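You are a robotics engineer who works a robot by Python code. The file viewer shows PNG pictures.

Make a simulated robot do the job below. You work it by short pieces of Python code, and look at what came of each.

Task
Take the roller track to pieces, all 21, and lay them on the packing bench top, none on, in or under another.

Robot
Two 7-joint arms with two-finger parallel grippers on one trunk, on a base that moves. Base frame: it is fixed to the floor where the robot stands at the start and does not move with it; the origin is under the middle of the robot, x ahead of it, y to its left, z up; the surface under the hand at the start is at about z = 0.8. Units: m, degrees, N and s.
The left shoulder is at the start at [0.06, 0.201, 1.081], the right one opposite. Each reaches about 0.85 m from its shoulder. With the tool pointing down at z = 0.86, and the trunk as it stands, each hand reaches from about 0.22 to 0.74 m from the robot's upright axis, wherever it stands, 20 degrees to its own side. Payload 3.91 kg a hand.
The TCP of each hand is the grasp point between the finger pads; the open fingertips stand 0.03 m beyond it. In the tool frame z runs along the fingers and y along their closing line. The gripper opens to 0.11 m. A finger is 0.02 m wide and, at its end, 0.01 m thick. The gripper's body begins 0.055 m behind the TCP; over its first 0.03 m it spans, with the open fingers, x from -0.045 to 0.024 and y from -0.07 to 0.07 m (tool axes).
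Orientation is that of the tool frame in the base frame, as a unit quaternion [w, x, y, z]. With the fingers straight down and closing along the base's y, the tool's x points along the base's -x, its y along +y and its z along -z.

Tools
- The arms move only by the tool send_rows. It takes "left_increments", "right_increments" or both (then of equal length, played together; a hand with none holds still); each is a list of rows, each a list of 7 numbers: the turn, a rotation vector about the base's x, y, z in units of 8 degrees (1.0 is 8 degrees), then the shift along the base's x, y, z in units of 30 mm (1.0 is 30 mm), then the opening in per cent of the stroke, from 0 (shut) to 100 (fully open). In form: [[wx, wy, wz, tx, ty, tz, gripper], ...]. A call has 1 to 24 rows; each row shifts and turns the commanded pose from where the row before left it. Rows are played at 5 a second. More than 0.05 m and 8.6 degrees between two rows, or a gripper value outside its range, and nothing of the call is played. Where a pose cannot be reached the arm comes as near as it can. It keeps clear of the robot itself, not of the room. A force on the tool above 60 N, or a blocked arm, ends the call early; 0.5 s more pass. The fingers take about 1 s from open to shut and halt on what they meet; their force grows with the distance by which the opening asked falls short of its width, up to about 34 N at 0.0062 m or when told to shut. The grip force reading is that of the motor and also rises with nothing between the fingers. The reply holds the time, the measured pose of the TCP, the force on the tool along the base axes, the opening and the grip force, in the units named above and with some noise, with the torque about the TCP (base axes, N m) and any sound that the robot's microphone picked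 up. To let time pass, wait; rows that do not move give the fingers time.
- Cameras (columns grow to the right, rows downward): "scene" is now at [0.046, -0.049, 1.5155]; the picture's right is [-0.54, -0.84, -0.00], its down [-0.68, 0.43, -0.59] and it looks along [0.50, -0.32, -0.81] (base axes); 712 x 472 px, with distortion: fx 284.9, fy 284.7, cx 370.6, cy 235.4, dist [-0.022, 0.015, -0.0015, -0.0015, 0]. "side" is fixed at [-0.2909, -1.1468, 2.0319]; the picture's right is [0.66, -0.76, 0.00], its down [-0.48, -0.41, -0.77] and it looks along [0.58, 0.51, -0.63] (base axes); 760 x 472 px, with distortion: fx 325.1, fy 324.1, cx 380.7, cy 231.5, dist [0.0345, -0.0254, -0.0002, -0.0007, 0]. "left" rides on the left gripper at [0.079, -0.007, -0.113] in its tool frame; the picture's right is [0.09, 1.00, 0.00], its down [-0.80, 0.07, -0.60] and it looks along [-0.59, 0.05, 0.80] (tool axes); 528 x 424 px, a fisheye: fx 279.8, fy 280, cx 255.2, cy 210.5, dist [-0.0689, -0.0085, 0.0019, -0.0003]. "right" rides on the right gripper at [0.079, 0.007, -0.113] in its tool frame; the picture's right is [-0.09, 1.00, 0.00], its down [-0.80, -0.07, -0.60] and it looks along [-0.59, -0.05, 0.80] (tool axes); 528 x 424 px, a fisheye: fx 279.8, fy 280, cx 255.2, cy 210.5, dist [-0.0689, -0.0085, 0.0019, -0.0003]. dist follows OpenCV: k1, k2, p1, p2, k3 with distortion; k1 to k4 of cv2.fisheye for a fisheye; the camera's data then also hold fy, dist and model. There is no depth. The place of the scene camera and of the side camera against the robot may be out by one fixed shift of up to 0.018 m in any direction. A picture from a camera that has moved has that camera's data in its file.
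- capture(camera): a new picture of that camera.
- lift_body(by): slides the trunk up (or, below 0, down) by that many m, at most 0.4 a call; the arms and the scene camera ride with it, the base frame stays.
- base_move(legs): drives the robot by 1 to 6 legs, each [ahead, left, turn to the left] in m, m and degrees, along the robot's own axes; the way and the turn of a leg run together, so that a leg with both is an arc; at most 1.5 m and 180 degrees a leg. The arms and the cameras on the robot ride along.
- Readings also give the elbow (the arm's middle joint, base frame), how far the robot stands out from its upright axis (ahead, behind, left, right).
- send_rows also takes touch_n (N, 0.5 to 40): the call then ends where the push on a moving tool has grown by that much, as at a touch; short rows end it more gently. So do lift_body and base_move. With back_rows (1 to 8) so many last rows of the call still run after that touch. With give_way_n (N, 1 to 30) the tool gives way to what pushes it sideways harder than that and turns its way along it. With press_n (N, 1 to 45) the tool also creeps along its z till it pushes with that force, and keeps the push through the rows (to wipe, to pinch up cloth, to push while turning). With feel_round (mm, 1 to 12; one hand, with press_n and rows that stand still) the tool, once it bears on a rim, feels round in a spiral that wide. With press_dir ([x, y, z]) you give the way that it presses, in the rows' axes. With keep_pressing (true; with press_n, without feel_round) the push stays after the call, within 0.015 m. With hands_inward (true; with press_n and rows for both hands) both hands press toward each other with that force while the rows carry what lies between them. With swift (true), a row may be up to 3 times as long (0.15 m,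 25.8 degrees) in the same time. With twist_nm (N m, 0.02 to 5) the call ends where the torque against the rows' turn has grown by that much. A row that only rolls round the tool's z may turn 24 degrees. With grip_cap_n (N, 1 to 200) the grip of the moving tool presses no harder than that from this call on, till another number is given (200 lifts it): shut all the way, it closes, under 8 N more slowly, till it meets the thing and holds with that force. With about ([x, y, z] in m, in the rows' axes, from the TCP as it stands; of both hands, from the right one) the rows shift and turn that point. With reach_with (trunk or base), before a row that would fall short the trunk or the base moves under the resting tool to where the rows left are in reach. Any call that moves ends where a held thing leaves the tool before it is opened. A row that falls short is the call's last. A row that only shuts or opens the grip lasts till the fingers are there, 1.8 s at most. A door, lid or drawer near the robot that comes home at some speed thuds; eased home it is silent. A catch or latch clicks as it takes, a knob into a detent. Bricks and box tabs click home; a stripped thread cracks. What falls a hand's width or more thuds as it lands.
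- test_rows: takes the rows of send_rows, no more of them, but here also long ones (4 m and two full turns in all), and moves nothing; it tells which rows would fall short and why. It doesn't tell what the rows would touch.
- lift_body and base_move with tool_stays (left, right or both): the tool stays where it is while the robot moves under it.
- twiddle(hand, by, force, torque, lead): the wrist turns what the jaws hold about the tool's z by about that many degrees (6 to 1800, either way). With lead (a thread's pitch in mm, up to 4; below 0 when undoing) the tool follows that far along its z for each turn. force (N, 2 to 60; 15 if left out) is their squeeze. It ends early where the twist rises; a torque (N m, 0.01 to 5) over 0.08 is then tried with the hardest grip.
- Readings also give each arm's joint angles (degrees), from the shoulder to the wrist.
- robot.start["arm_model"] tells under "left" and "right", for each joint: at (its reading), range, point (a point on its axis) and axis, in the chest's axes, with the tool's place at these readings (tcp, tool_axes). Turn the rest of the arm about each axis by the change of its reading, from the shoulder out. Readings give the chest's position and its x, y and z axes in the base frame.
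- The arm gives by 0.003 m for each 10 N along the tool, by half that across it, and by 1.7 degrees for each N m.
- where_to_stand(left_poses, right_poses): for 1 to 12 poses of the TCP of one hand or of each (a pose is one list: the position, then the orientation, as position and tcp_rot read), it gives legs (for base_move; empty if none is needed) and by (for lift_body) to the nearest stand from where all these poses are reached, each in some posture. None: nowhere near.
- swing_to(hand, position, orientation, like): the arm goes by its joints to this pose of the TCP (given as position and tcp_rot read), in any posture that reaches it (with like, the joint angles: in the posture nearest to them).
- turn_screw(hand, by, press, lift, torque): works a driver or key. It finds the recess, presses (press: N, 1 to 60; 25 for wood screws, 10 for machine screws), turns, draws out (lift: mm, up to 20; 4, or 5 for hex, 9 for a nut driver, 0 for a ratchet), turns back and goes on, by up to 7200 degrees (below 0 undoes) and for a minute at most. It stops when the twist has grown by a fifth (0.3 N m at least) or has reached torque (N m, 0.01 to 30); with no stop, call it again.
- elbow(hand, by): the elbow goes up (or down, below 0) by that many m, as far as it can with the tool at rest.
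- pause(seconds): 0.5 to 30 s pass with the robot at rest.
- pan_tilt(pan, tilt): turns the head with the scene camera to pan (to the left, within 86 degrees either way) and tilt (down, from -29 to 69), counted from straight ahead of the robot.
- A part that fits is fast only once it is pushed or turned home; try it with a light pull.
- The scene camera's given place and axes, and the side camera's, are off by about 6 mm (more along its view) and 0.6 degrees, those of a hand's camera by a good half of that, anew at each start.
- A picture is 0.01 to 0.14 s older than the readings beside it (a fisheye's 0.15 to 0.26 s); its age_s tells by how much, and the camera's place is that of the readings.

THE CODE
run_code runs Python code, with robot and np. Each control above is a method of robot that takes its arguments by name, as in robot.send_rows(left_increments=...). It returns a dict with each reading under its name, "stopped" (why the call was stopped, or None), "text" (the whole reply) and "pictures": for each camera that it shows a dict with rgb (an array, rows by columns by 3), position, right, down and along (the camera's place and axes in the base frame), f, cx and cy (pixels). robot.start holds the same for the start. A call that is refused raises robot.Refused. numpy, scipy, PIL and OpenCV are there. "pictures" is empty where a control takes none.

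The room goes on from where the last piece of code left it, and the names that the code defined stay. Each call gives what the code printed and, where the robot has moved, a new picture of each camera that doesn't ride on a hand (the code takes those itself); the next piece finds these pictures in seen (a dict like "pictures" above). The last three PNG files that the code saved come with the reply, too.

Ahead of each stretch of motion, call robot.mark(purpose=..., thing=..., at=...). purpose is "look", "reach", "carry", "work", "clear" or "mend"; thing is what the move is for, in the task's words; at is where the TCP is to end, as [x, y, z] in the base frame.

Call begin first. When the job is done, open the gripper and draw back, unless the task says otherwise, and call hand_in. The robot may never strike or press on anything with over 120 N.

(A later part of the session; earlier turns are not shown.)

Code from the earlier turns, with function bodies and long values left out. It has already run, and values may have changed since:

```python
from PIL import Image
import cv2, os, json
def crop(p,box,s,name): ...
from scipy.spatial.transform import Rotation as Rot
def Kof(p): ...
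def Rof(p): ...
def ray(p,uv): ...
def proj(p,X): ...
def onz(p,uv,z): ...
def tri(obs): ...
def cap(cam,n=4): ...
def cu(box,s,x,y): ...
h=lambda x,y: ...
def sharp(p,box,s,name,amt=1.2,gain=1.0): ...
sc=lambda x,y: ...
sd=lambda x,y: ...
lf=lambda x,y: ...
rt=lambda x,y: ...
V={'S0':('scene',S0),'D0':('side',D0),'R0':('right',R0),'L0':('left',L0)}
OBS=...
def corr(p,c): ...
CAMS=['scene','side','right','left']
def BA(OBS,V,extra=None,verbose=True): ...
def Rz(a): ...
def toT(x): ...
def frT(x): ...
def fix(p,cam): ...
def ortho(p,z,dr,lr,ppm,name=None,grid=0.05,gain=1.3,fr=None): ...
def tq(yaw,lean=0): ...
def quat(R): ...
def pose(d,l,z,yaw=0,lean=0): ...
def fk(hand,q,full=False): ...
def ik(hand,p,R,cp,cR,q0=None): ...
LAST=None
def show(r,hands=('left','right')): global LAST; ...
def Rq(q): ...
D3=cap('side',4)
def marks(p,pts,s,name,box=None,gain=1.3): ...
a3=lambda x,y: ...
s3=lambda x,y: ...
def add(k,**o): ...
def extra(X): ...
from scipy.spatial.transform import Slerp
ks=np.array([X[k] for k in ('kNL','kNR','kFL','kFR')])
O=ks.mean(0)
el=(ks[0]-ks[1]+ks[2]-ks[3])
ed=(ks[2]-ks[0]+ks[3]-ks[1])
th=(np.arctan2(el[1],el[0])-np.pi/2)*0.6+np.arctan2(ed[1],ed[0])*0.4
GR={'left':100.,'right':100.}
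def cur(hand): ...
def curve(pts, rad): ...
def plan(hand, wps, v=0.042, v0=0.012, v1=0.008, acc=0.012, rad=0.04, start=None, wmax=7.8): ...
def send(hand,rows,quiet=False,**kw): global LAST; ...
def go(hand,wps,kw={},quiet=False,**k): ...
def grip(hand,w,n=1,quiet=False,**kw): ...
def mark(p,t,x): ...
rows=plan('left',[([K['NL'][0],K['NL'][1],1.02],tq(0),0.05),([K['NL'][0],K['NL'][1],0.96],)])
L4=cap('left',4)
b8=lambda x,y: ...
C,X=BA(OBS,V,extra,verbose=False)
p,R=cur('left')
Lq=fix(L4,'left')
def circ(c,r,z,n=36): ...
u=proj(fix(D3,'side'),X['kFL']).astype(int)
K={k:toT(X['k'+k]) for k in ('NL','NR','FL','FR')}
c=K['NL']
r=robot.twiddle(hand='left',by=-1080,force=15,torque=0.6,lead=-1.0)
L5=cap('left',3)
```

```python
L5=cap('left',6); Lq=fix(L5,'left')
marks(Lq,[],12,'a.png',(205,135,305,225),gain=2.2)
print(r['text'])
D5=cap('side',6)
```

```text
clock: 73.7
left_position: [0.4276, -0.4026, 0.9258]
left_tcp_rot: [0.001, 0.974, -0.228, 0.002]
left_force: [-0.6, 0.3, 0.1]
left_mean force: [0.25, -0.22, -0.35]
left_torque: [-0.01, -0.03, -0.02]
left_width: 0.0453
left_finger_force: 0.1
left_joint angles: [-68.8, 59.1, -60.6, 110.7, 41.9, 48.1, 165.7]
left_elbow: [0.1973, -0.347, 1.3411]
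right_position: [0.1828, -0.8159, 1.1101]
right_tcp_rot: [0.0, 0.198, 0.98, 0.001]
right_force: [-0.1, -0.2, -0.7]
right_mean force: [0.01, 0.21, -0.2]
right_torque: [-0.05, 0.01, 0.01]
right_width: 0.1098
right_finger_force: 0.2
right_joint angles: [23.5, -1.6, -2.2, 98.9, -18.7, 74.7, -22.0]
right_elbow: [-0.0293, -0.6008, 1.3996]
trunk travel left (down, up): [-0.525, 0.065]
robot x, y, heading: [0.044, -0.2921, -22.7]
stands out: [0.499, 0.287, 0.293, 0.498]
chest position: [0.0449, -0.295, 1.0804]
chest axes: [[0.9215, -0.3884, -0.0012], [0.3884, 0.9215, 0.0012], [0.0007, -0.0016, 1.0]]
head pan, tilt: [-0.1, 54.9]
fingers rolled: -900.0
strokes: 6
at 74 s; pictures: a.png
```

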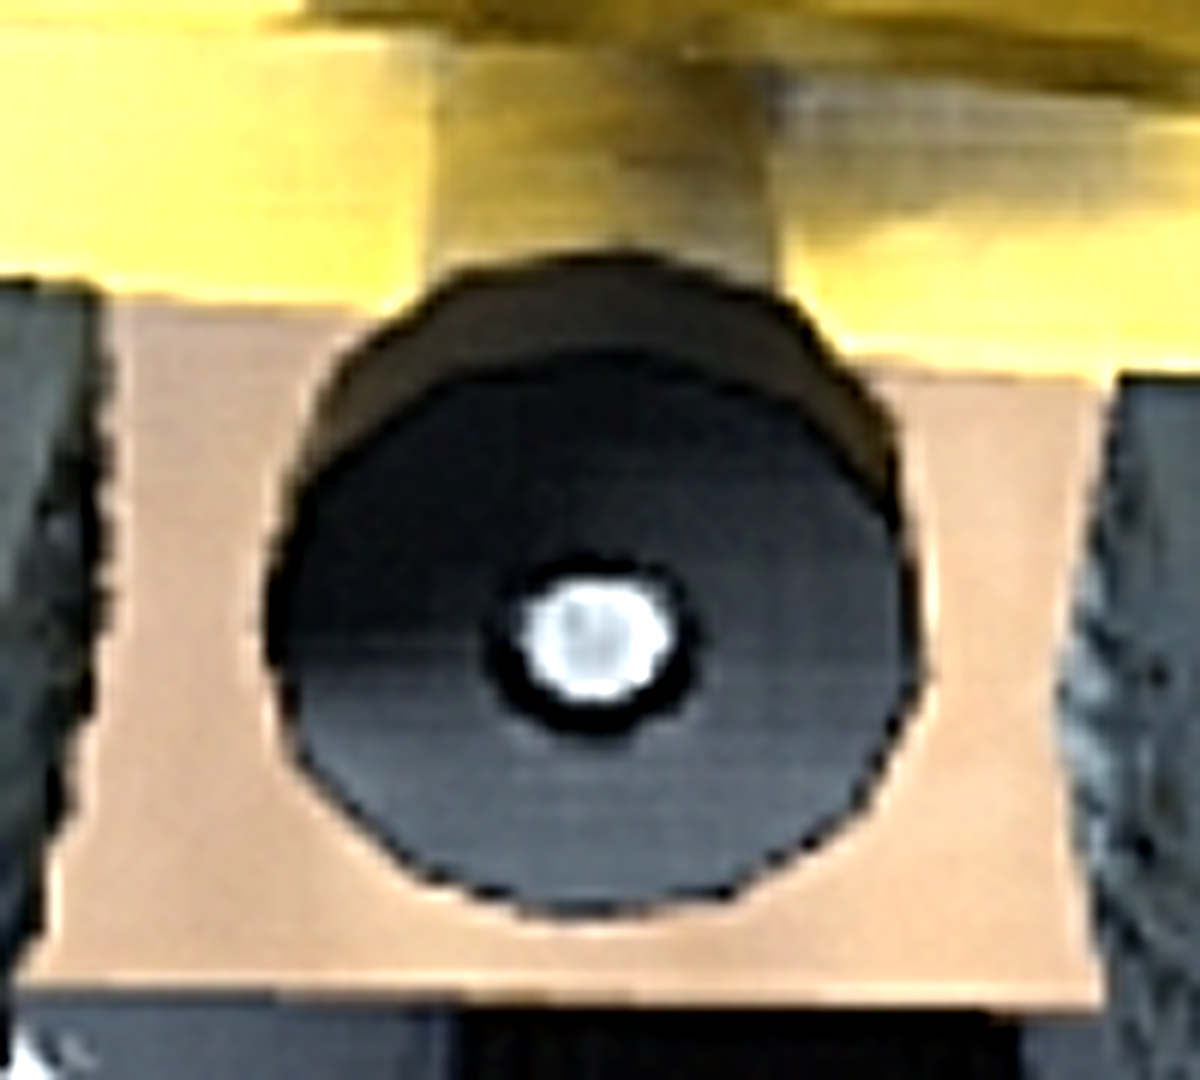

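```python
b12=lambda x,y: cu((205,135),12,x,y)
def fitcirc(p,uvs,z):
    P_=np.array([toT(onz(p,uv,z))[:2] for uv in uvs]); A=np.c_[2*P_,np.ones(len(P_))]; s=np.linalg.lstsq(A,(P_**2).sum(1),rcond=None)[0]
    return s[:2].round(4),round(np.sqrt(s[2]+s[0]**2+s[1]**2),4)
top=[b12(*u) for u in [(266,620),(300,490),(420,385),(600,350),(790,405),(895,520),(922,660),(860,810),(740,893),(590,918),(420,872),(300,760)]]
bot=[b12(*u) for u in [(330,385),(440,280),(610,252),(780,300),(880,400)]]
for z in (0.903,0.905,0.907,0.909): print(z,fitcirc(Lq,top,z),toT(onz(Lq,b12(595,636),z)).round(4),toT(onz(Lq,b12(593,648),z)).round(4))
for z in (0.891,0.893,0.895,0.897): print(z,fitcirc(Lq,bot,z),toT(onz(Lq,b12(610,252),z)).round(4))
X5,e=tri([(fix(L4,'left'),b8(591,488)),(Lq,b12(595,636))]); print(toT(X5),e)
L4q=fix(L4,'left'); top4=[b8(*u) for u in [(418,470),(440,385),(510,330),(600,310),(700,340),(760,410),(770,480),(735,570),(660,620),(585,634),(500,612),(435,550)]]
for z in (0.901,0.903,0.905): print(z,fitcirc(L4q,top4,z))
```

```text
0.903 (array([-0.112 ,  0.1492]), np.float64(0.0155)) [-0.1114  0.1492  0.903 ] [-0.112   0.1492  0.903 ]
0.905 (array([-0.1108,  0.1493]), np.float64(0.0153)) [-0.1101  0.1493  0.905 ] [-0.1108  0.1493  0.905 ]
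0.907 (array([-0.1095,  0.1494]), np.float64(0.015)) [-0.1089  0.1494  0.907 ] [-0.1096  0.1494  0.907 ]
0.909 (array([-0.1083,  0.1495]), np.float64(0.0148)) [-0.1077  0.1495  0.909 ] [-0.1083  0.1495  0.909 ]
0.891 (array([-0.1126,  0.1489]), np.float64(0.0155)) [-0.0973  0.1499  0.891 ]
0.893 (array([-0.1115,  0.149 ]), np.float64(0.0153)) [-0.0964  0.15    0.893 ]
0.895 (array([-0.1103,  0.1491]), np.float64(0.0151)) [-0.0955  0.1501  0.895 ]
0.897 (array([-0.1092,  0.1493]), np.float64(0.0148)) [-0.0945  0.1502  0.897 ]
[-0.10957951  0.15012597  0.90603371] [array([-1.2, -0. ]), array([-1.4, -0. ])]
0.901 (array([-0.1082,  0.1512]), np.float64(0.0152))
0.903 (array([-0.1092,  0.1511]), np.float64(0.015))
0.905 (array([-0.1102,  0.151 ]), np.float64(0.0148))
at 74 s; pictures: none, as the robot has not moved
```

```python
p,R=cur('left'); ax=-R[:,2]
for rows in ([[0,0,-2.98,0,0,0,40]]*15,[[0,0,-2.98,0,0,0.005,40]]*15):
    try:
        t=robot.test_rows(left_increments=rows); print(t['text'])
    except robot.Refused as e: print('ref',e)
```

```text
every row is in reach
every row is in reach
at 74 s; pictures: scene, side
```

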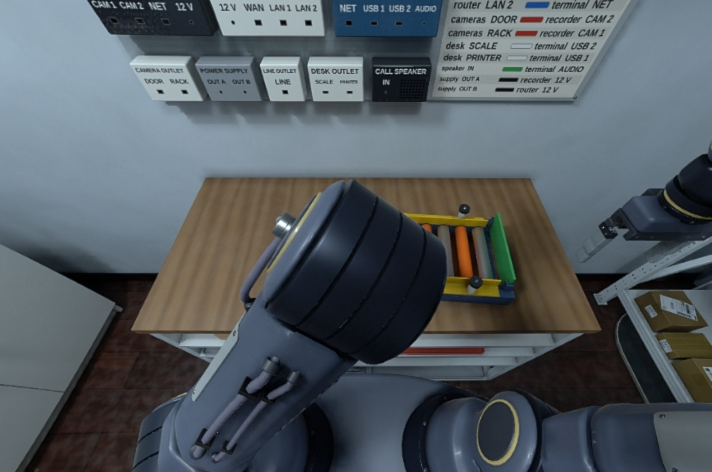

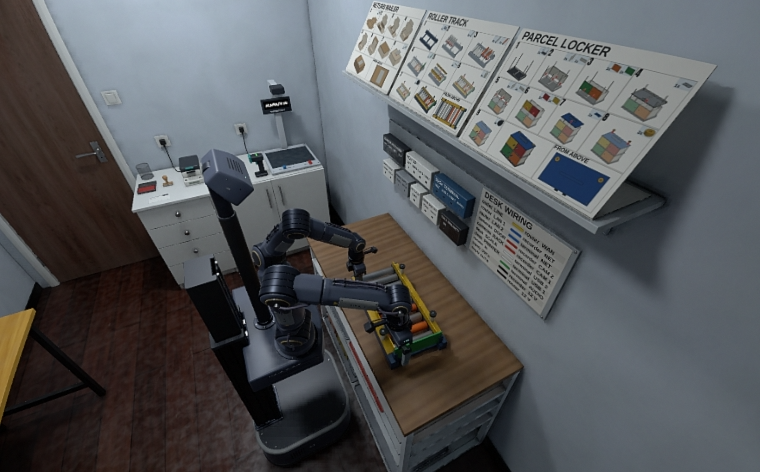

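```python
def roll(hand,deg,dz=0,g=None,dxy=(0,0),step=23.5):
    n=int(np.ceil(abs(deg)/step)); g=GR[hand] if g is None else g
    return [[0,0,deg/n/8,dxy[0]/n/0.03,dxy[1]/n/0.03,dz/n/0.03,g]]*n
def still(g,n=1): return [[0,0,0,0,0,0,g]]*n
GR['left']=0.0453/0.11*100
mark('work','near left thumb nut',[-0.1096,0.1501,0.937])
try:
    r=send('left',roll('left',-345,dz=-0.0005))
except robot.Refused as e:
    print('ref',e); r=send('left',roll('left',-345))
print(r['left_elbow'])
L6=cap('left',3); marks(fix(L6,'left'),[X['kNL']],3,'a.png',(0,0,528,330))
```

```text
t 77.2 stopped None
left T [-0.1079  0.1509  0.9233] rot [   0.6    0.3 -164.9] F [ 0.4 -0.2 -0.2] M [0.   0.01 0.02] w 0.0453 g 0.1 q [-11.0, 40.0, 18.0, 111.0, -42.0, 48.0, -109.0]
  | left joints allow a turn about the tool's z of: [80.0, -360.0]
[0.3938, -0.1706, 1.3394]
at 77 s; pictures: scene, side, a.png
```

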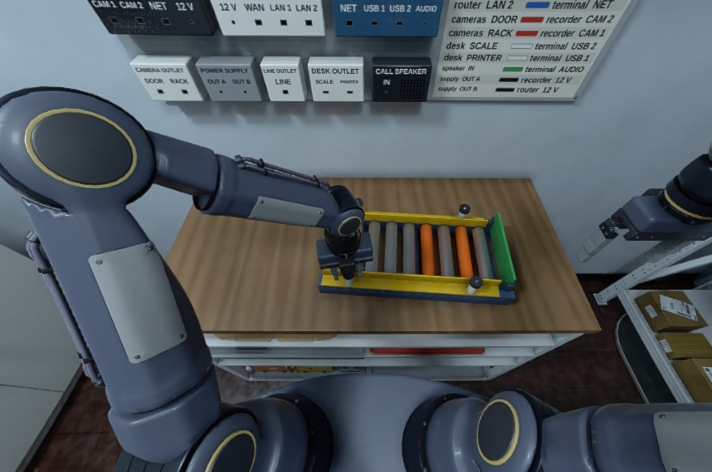

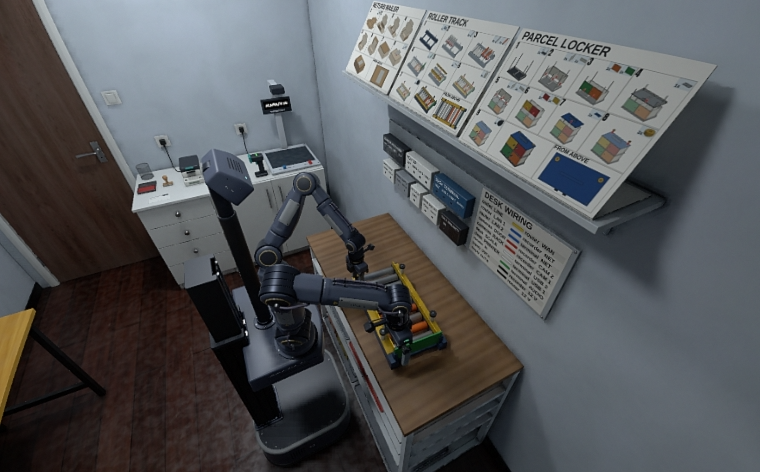

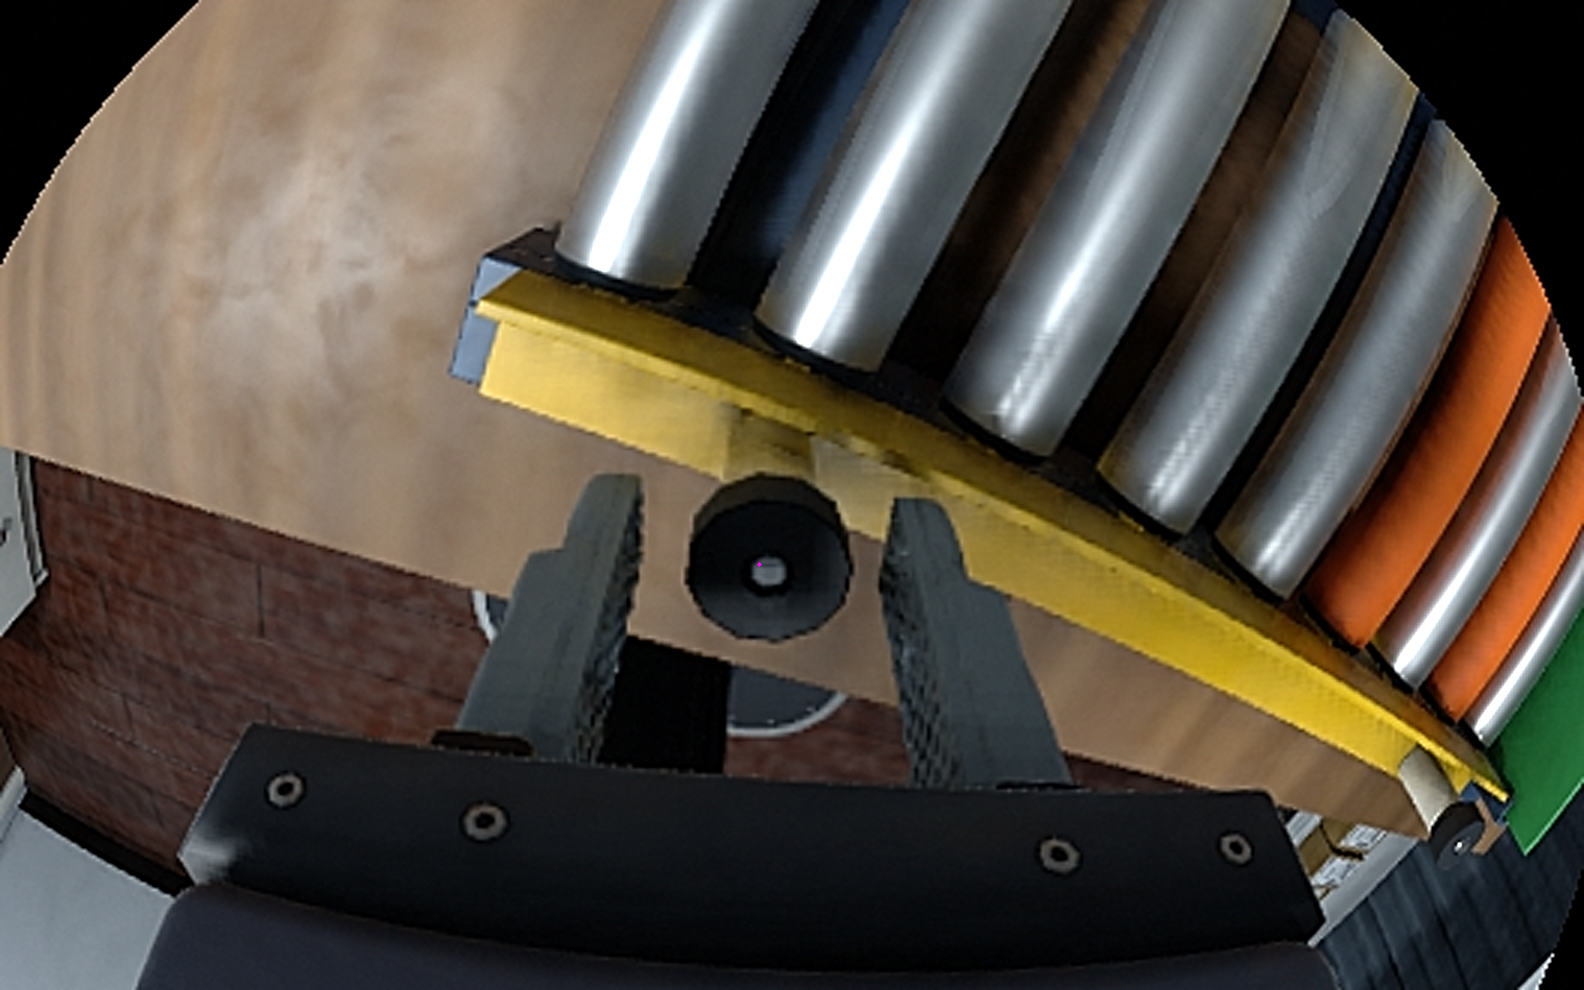

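```python
rows=still(0)+roll('left',270,dz=0.0024,g=0)+still(0,3)
r=send('left',rows,grip_cap_n=15); print(r.get('left_mean force'),r['left_elbow'])
L7=cap('left',3); marks(fix(L7,'left'),[X['kNL']],8,'a.png',(185,120,325,240),gain=2)
```

```text
t 81.7 stopped None
left T [-0.1093  0.1495  0.9249] rot [ -0.4   0.3 105.7] F [ 0.3 -1.3 -4.4] M [-0.02 -0.07  0.05] w 0.0273 g 12.7 q [-60.0, 49.0, -46.0, 111.0, 23.0, 42.0, 106.0]
  | left joints allow a turn about the tool's z of: [350.0, -100.0]
[-0.02, -1.38, -4.78] [0.2453, -0.3044, 1.3668]
at 82 s; pictures: scene, side, a.png
```

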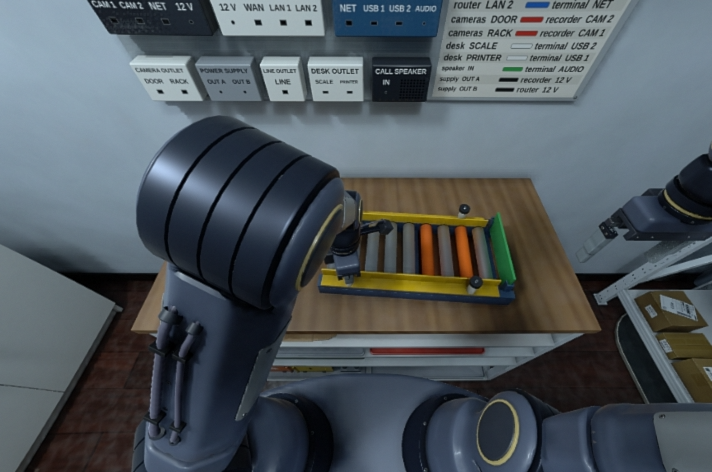

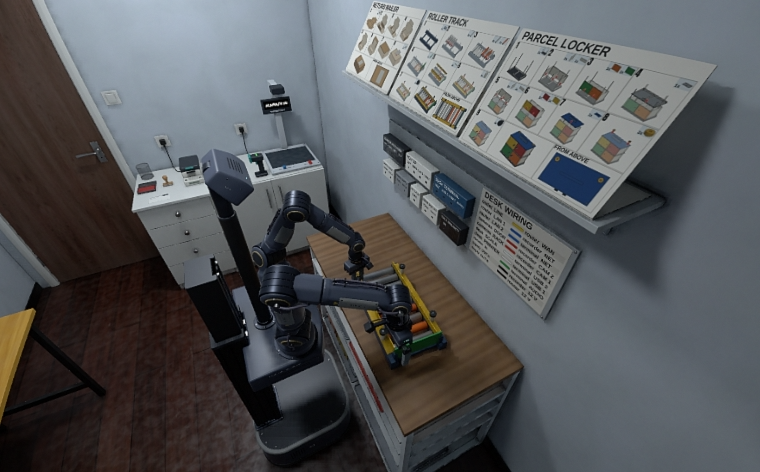

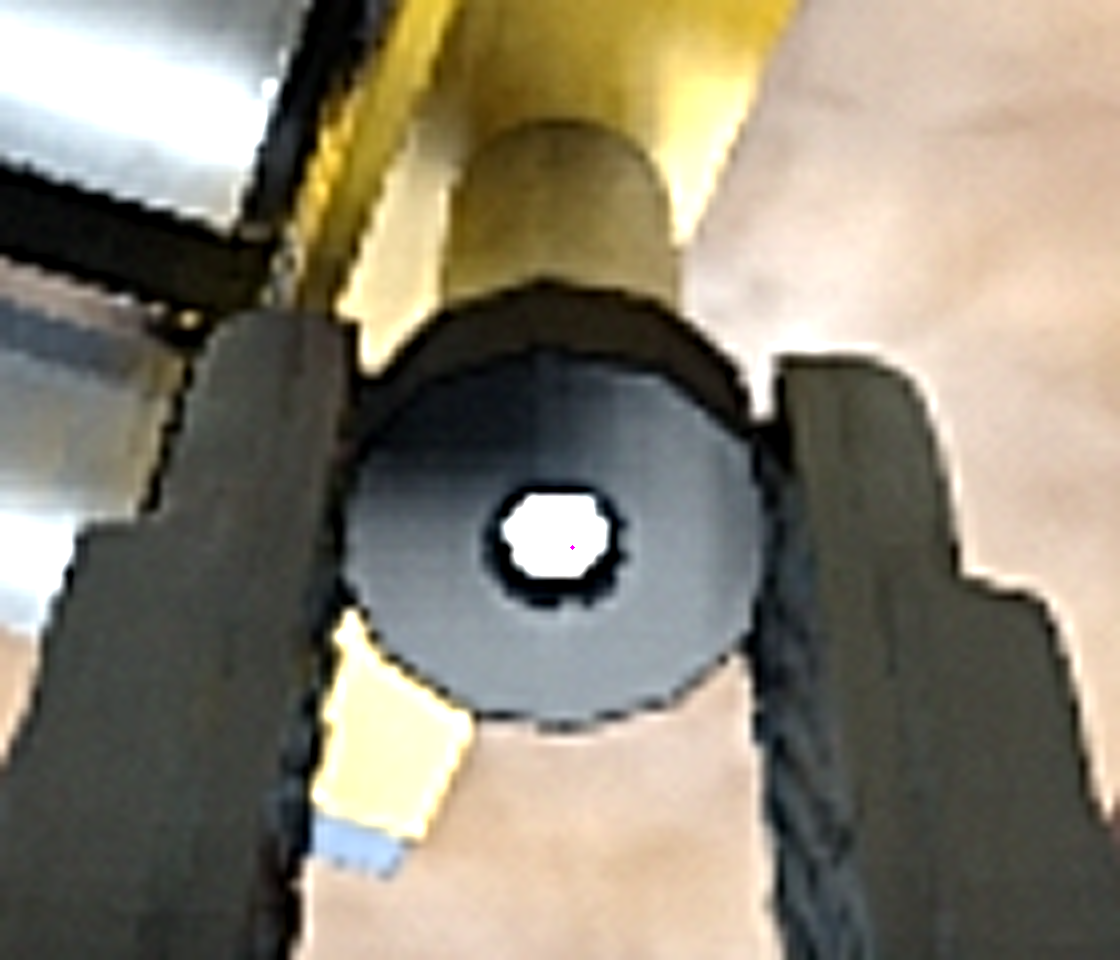

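```python
L7=cap('left',8)
def tile(ps,box,s,name,gain=1.3):
    ims=[np.clip(cv2.resize(p['rgb'][box[1]:box[3],box[0]:box[2]].astype(np.float32),None,fx=s,fy=s,interpolation=cv2.INTER_CUBIC)*gain,0,255).astype(np.uint8) for p in ps]
    Image.fromarray(np.hstack(ims)).save(name)
tile([L5,L6,L7],(222,150,288,220),8,'a.png')
Lq=fix(L7,'left'); b=lambda x,y: cu((185,120),8,x,y)
top7=[b(*u) for u in [(343,530),(365,440),(450,372),(550,350),(660,372),(745,440),(768,530),(740,645),(660,708),(560,728),(470,712),(385,650)]]
for z in (0.905,0.907,0.909,0.911): print(z,fitcirc(Lq,top7,z))
marks(fix(cap('scene',6),'scene'),[X['kNL']],14,'b.png',(320,240,390,300),gain=2)
```

```text
0.905 (array([-0.1091,  0.1519]), np.float64(0.0151))
0.907 (array([-0.1087,  0.1507]), np.float64(0.0149))
0.909 (array([-0.1082,  0.1496]), np.float64(0.0146))
0.911 (array([-0.1078,  0.1484]), np.float64(0.0144))
at 82 s; pictures: a.png, b.png
```

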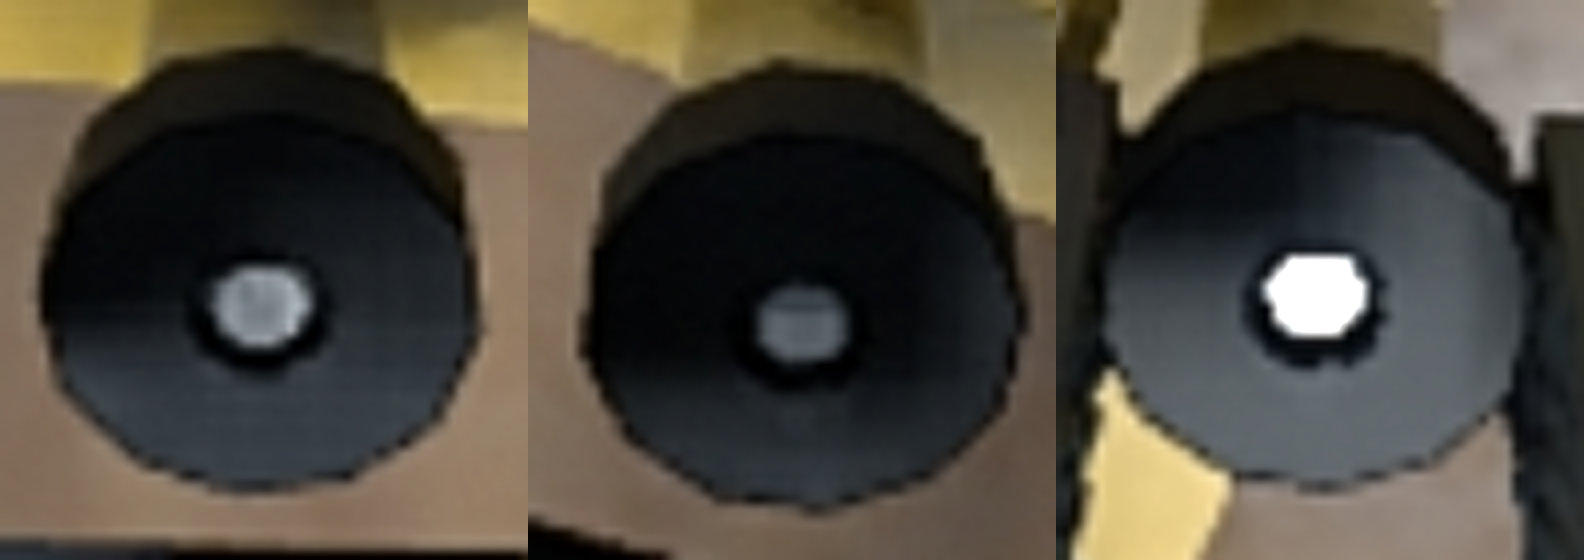

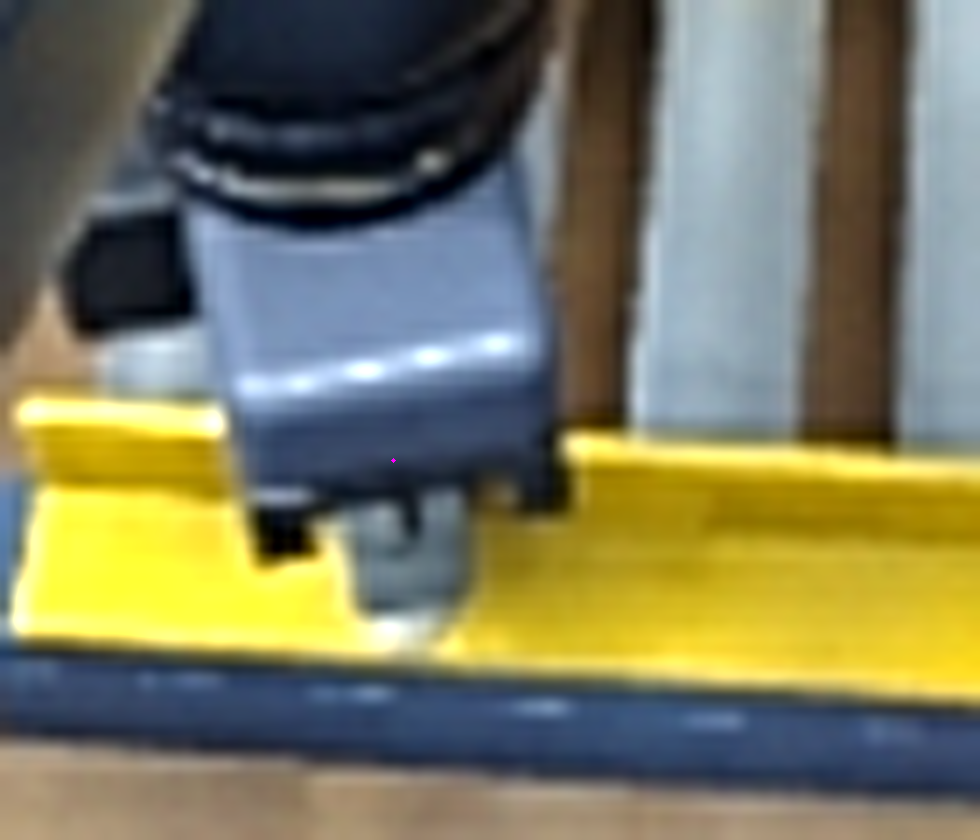

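```python
def stroke(hand,c,deg=282,rise=0.0009,pull=0.0014,back=True,zfix=0):
    if back:
        p=toT(LAST[hand+'_position'])
        r=send(hand,still(36.5)+roll(hand,-deg,dz=-pull+zfix,g=36.5),quiet=True)
        if r['stopped']: return r,None
    pb=toT(LAST[hand+'_position'])
    r=send(hand,still(0)+roll(hand,deg,dz=rise+pull,g=0),quiet=True,grip_cap_n=15)
    F=np.array(r[hand+'_force'])@Rz(th); pe=toT(r[hand+'_position'])
    print('t',r['clock'],'from',pb.round(4),'to',pe.round(4),'F',F.round(1),'Mz',r[hand+'_torque'][2],'w',r[hand+'_width'],[l for l in r['text'].split('\n') if 'sound' in l or 'hear' in l])
    return r,F
pics=[]
for i in range(5):
    r,F=stroke('left',None)
    pics.append(cap('left',2))
    if F is None or r['stopped'] or F[2]>-1.5: break
tile(pics,(222,140,288,220),5,'a.png',gain=1.5)
```

```text
t 89.4 from [-0.1094  0.1494  0.925 ] to [-0.1079  0.1505  0.9285] F [ 0.4 -0.9 -0.1] Mz -0.05 w 0.0287 []
at 89 s; pictures: scene, side, a.png
```

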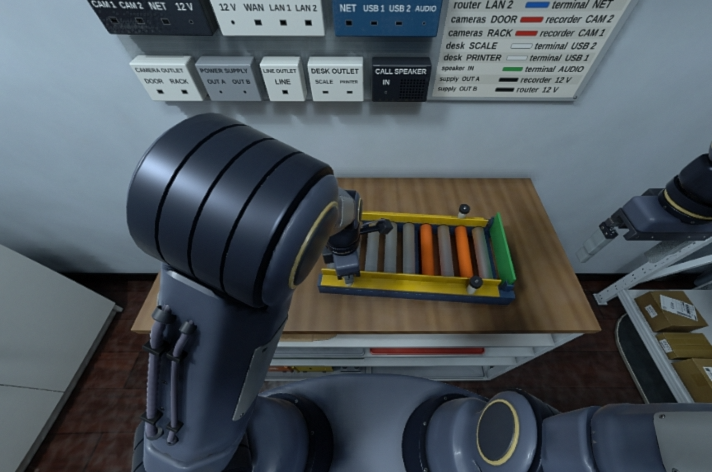

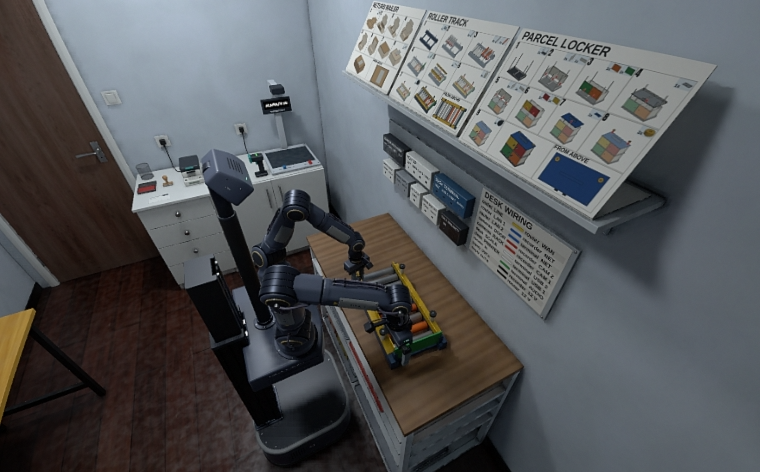

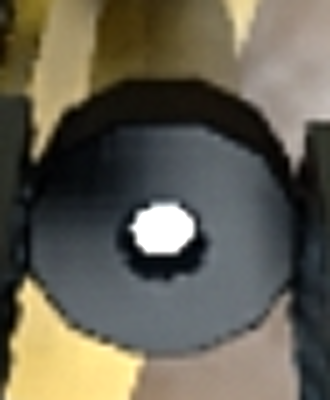

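```python
rows=[[0,0,0,0,0,d/0.03,0] for d in (0.0015,0.0015,0.002,0.003,0.004,0.005)]
r=send('left',rows,touch_n=5)
L8=cap('left',3); marks(fix(L8,'left'),[X['kNL']],8,'a.png',(185,110,325,230),gain=1.6)
```

```text
t 91.0 stopped None
left T [-0.1092  0.1494  0.945 ] rot [ -0.4   0.6 105.3] F [-0.4  0.7 -0.8] M [-0.    0.01 -0.02] w 0.0287 g 13.2 q [-62.0, 47.0, -47.0, 110.0, 21.0, 44.0, 107.0]
  | left joints allow a turn about the tool's z of: [350.0, -100.0]
at 91 s; pictures: scene, side, a.png
```

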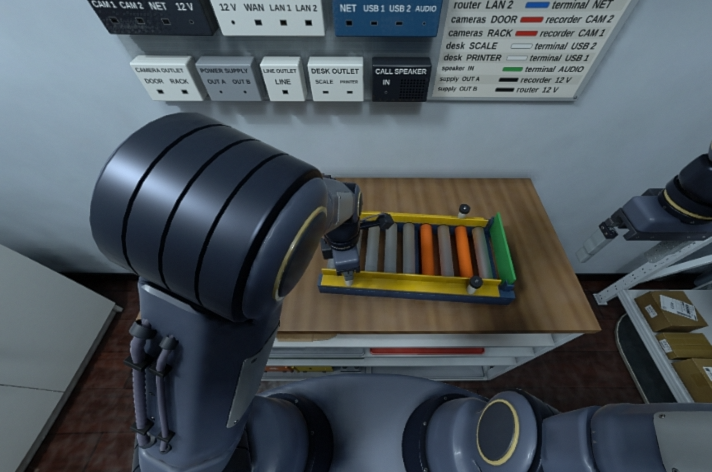

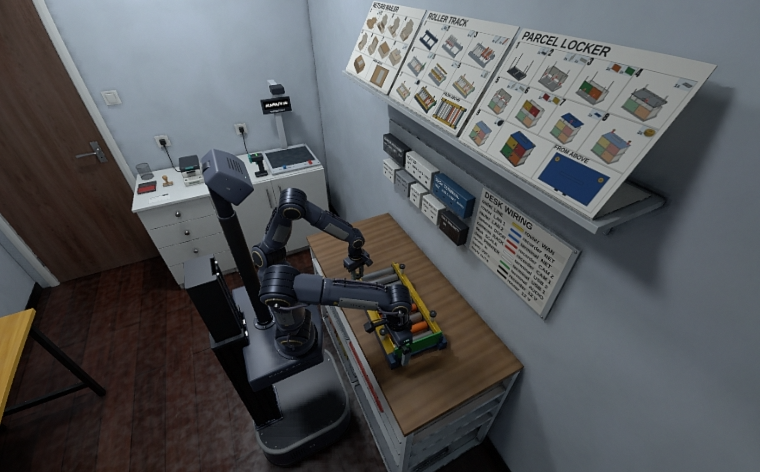

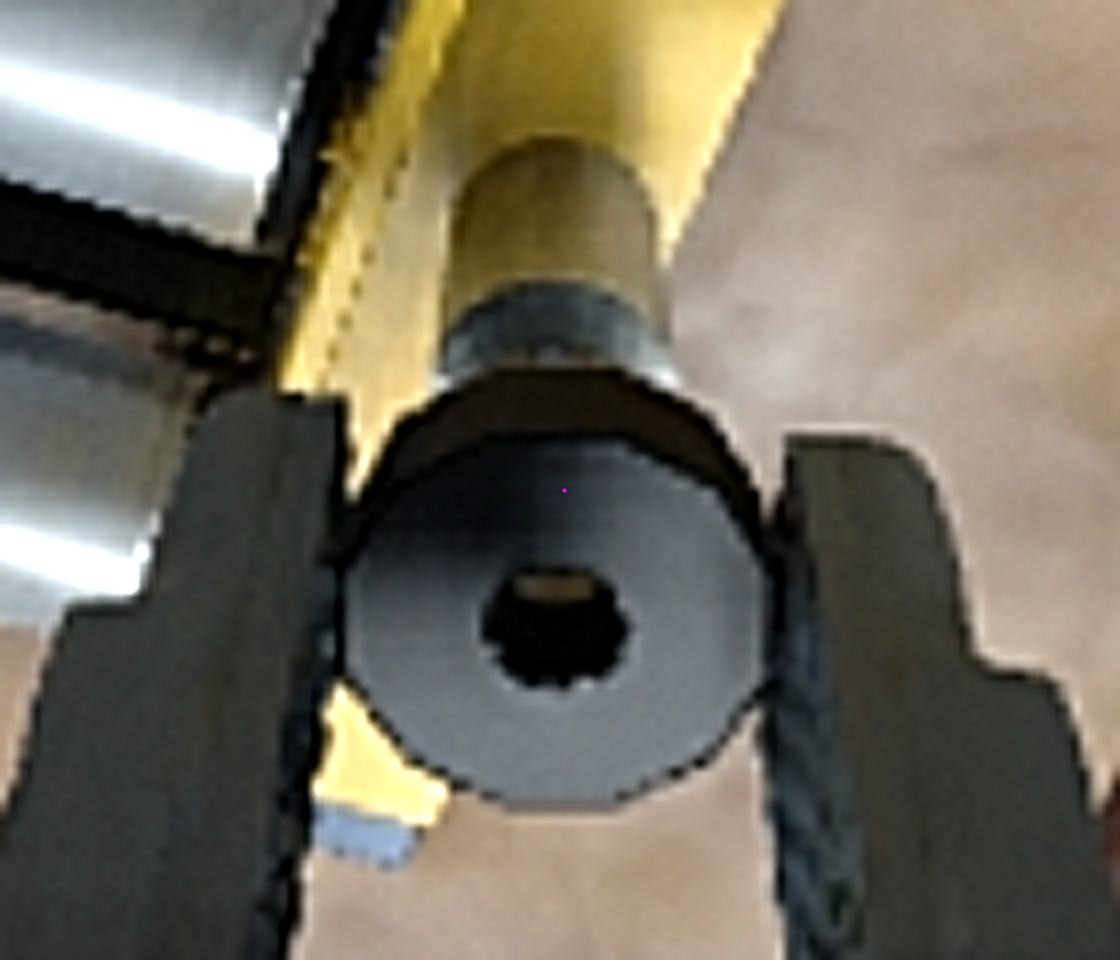

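```python
def down(hand,dist,step=0.0025,touch=2.5,quiet=False,**kw):
    n=int(np.ceil(dist/step)); return send(hand,[[0,0,0,0,0,-dist/n/0.03,GR[hand]]]*n,touch_n=touch,quiet=quiet,**kw)
p=toT(LAST['left_position']); tgt=[0.15,0.305]
mark('carry','near left thumb nut',tgt+[0.828])
r=go('left',[([p[0],p[1],0.975],),([tgt[0],tgt[1],0.975],tq(10)),([tgt[0],tgt[1],0.839],tq(0))],rad=0.06)
r=down('left',0.018)
L9=cap('left',3); marks(fix(L9,'left'),[X['kFL']],3,'a.png',(0,0,528,330))
```

```text
t 95.3 stopped None
left T [0.1516 0.3058 0.8389] rot [ 0.  -0.1  0.3] F [-0.1 -0.9 -0.3] M [-0.02 -0.02  0.01] w 0.0287 g 13.6 q [-7.0, 74.0, -19.0, 43.0, -2.0, 64.0, -2.0]
  | left joints allow a turn about the tool's z of: [180.0, -190.0]
t 96.7 stopped stopped in row 5 (left hand): the force on the tool changed by as much as was asked; the commanded pose now lies on the row's line, as far along as the tool got
left T [0.1522 0.307  0.8333] rot [ 0.1 -0.1  0.4] F [ 0.4  0.3 -1. ] M [0.02 0.03 0.  ] w 0.0287 g 13.5 q [-6.0, 75.0, -19.0, 43.0, -2.0, 64.0, -2.0]
  | left joints allow a turn about the tool's z of: [180.0, -190.0]
  | stopped in row 5 (left hand): the force on the tool changed by as much as was asked; the commanded pose now lies on the row's line, as far along as the tool got
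at 97 s; pictures: scene, side, a.png
```

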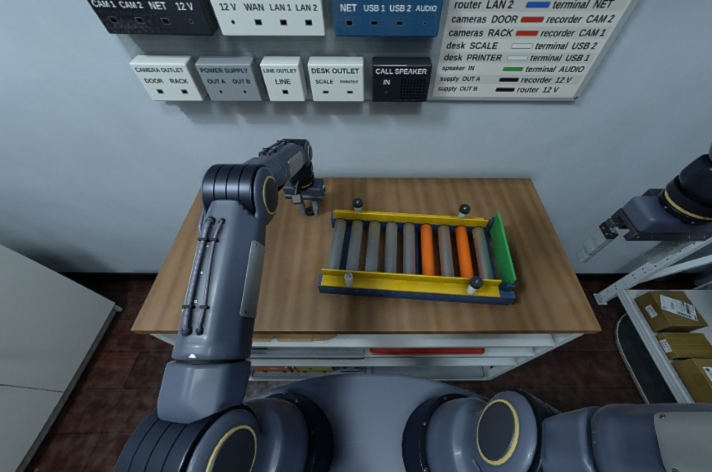

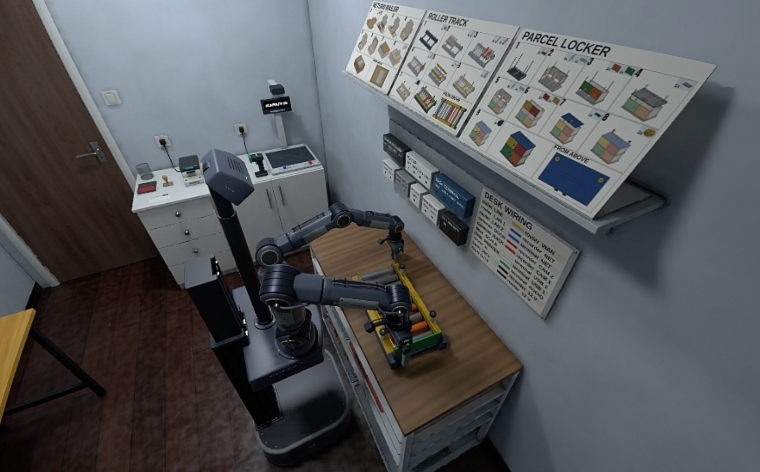

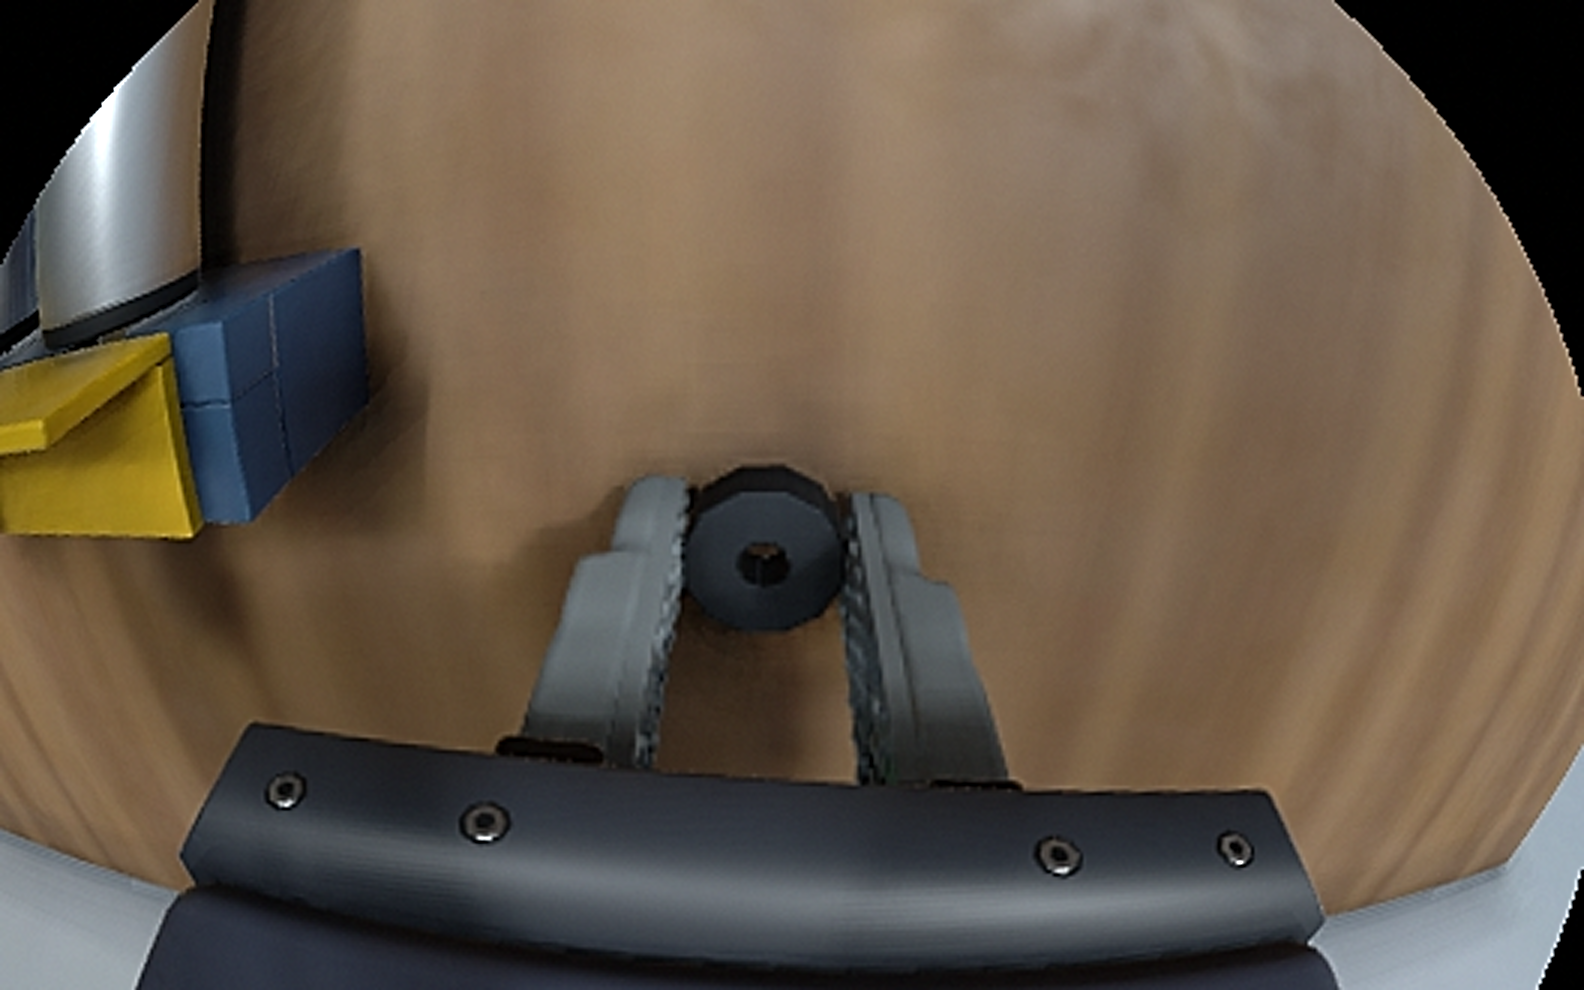

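```python
p=toT(LAST['left_position'])
mark('clear','near left thumb nut',[p[0],p[1],0.87])
grip('left',0.045,quiet=True)
c=K['FL']
mark('reach','far left thumb nut',[c[0],c[1],0.9215])
r=go('left',[([p[0],p[1],0.875],tq(0)),([p[0]-0.005,p[1]-0.02,0.962],tq(-25)),([c[0],c[1],0.962],tq(-85)),([c[0],c[1],0.9215],tq(-100))],rad=0.03)
L10=cap('left',3); marks(fix(L10,'left'),[X['kFL'],r['left_position']-np.array([0,0,r['left_position'][2]-0.906])],8,'a.png',(185,120,325,240),gain=1.6)
marks(fix(L10,'left'),[X['kFL']],3,'b.png',(0,0,528,330))
```

```text
t 101.2 stopped None
left T [0.1144 0.1491 0.9201] rot [-2.000e-01  1.000e-01 -1.002e+02] F [ 0.   0.4 -0.9] M [0.01 0.   0.01] w 0.0445 g 0.1 q [-18.0, 66.0, -1.0, 52.0, -19.0, 69.0, -79.0]
  | left joints allow a turn about the tool's z of: [100.0, -280.0]
at 101 s; pictures: scene, side, a.png, b.png
```

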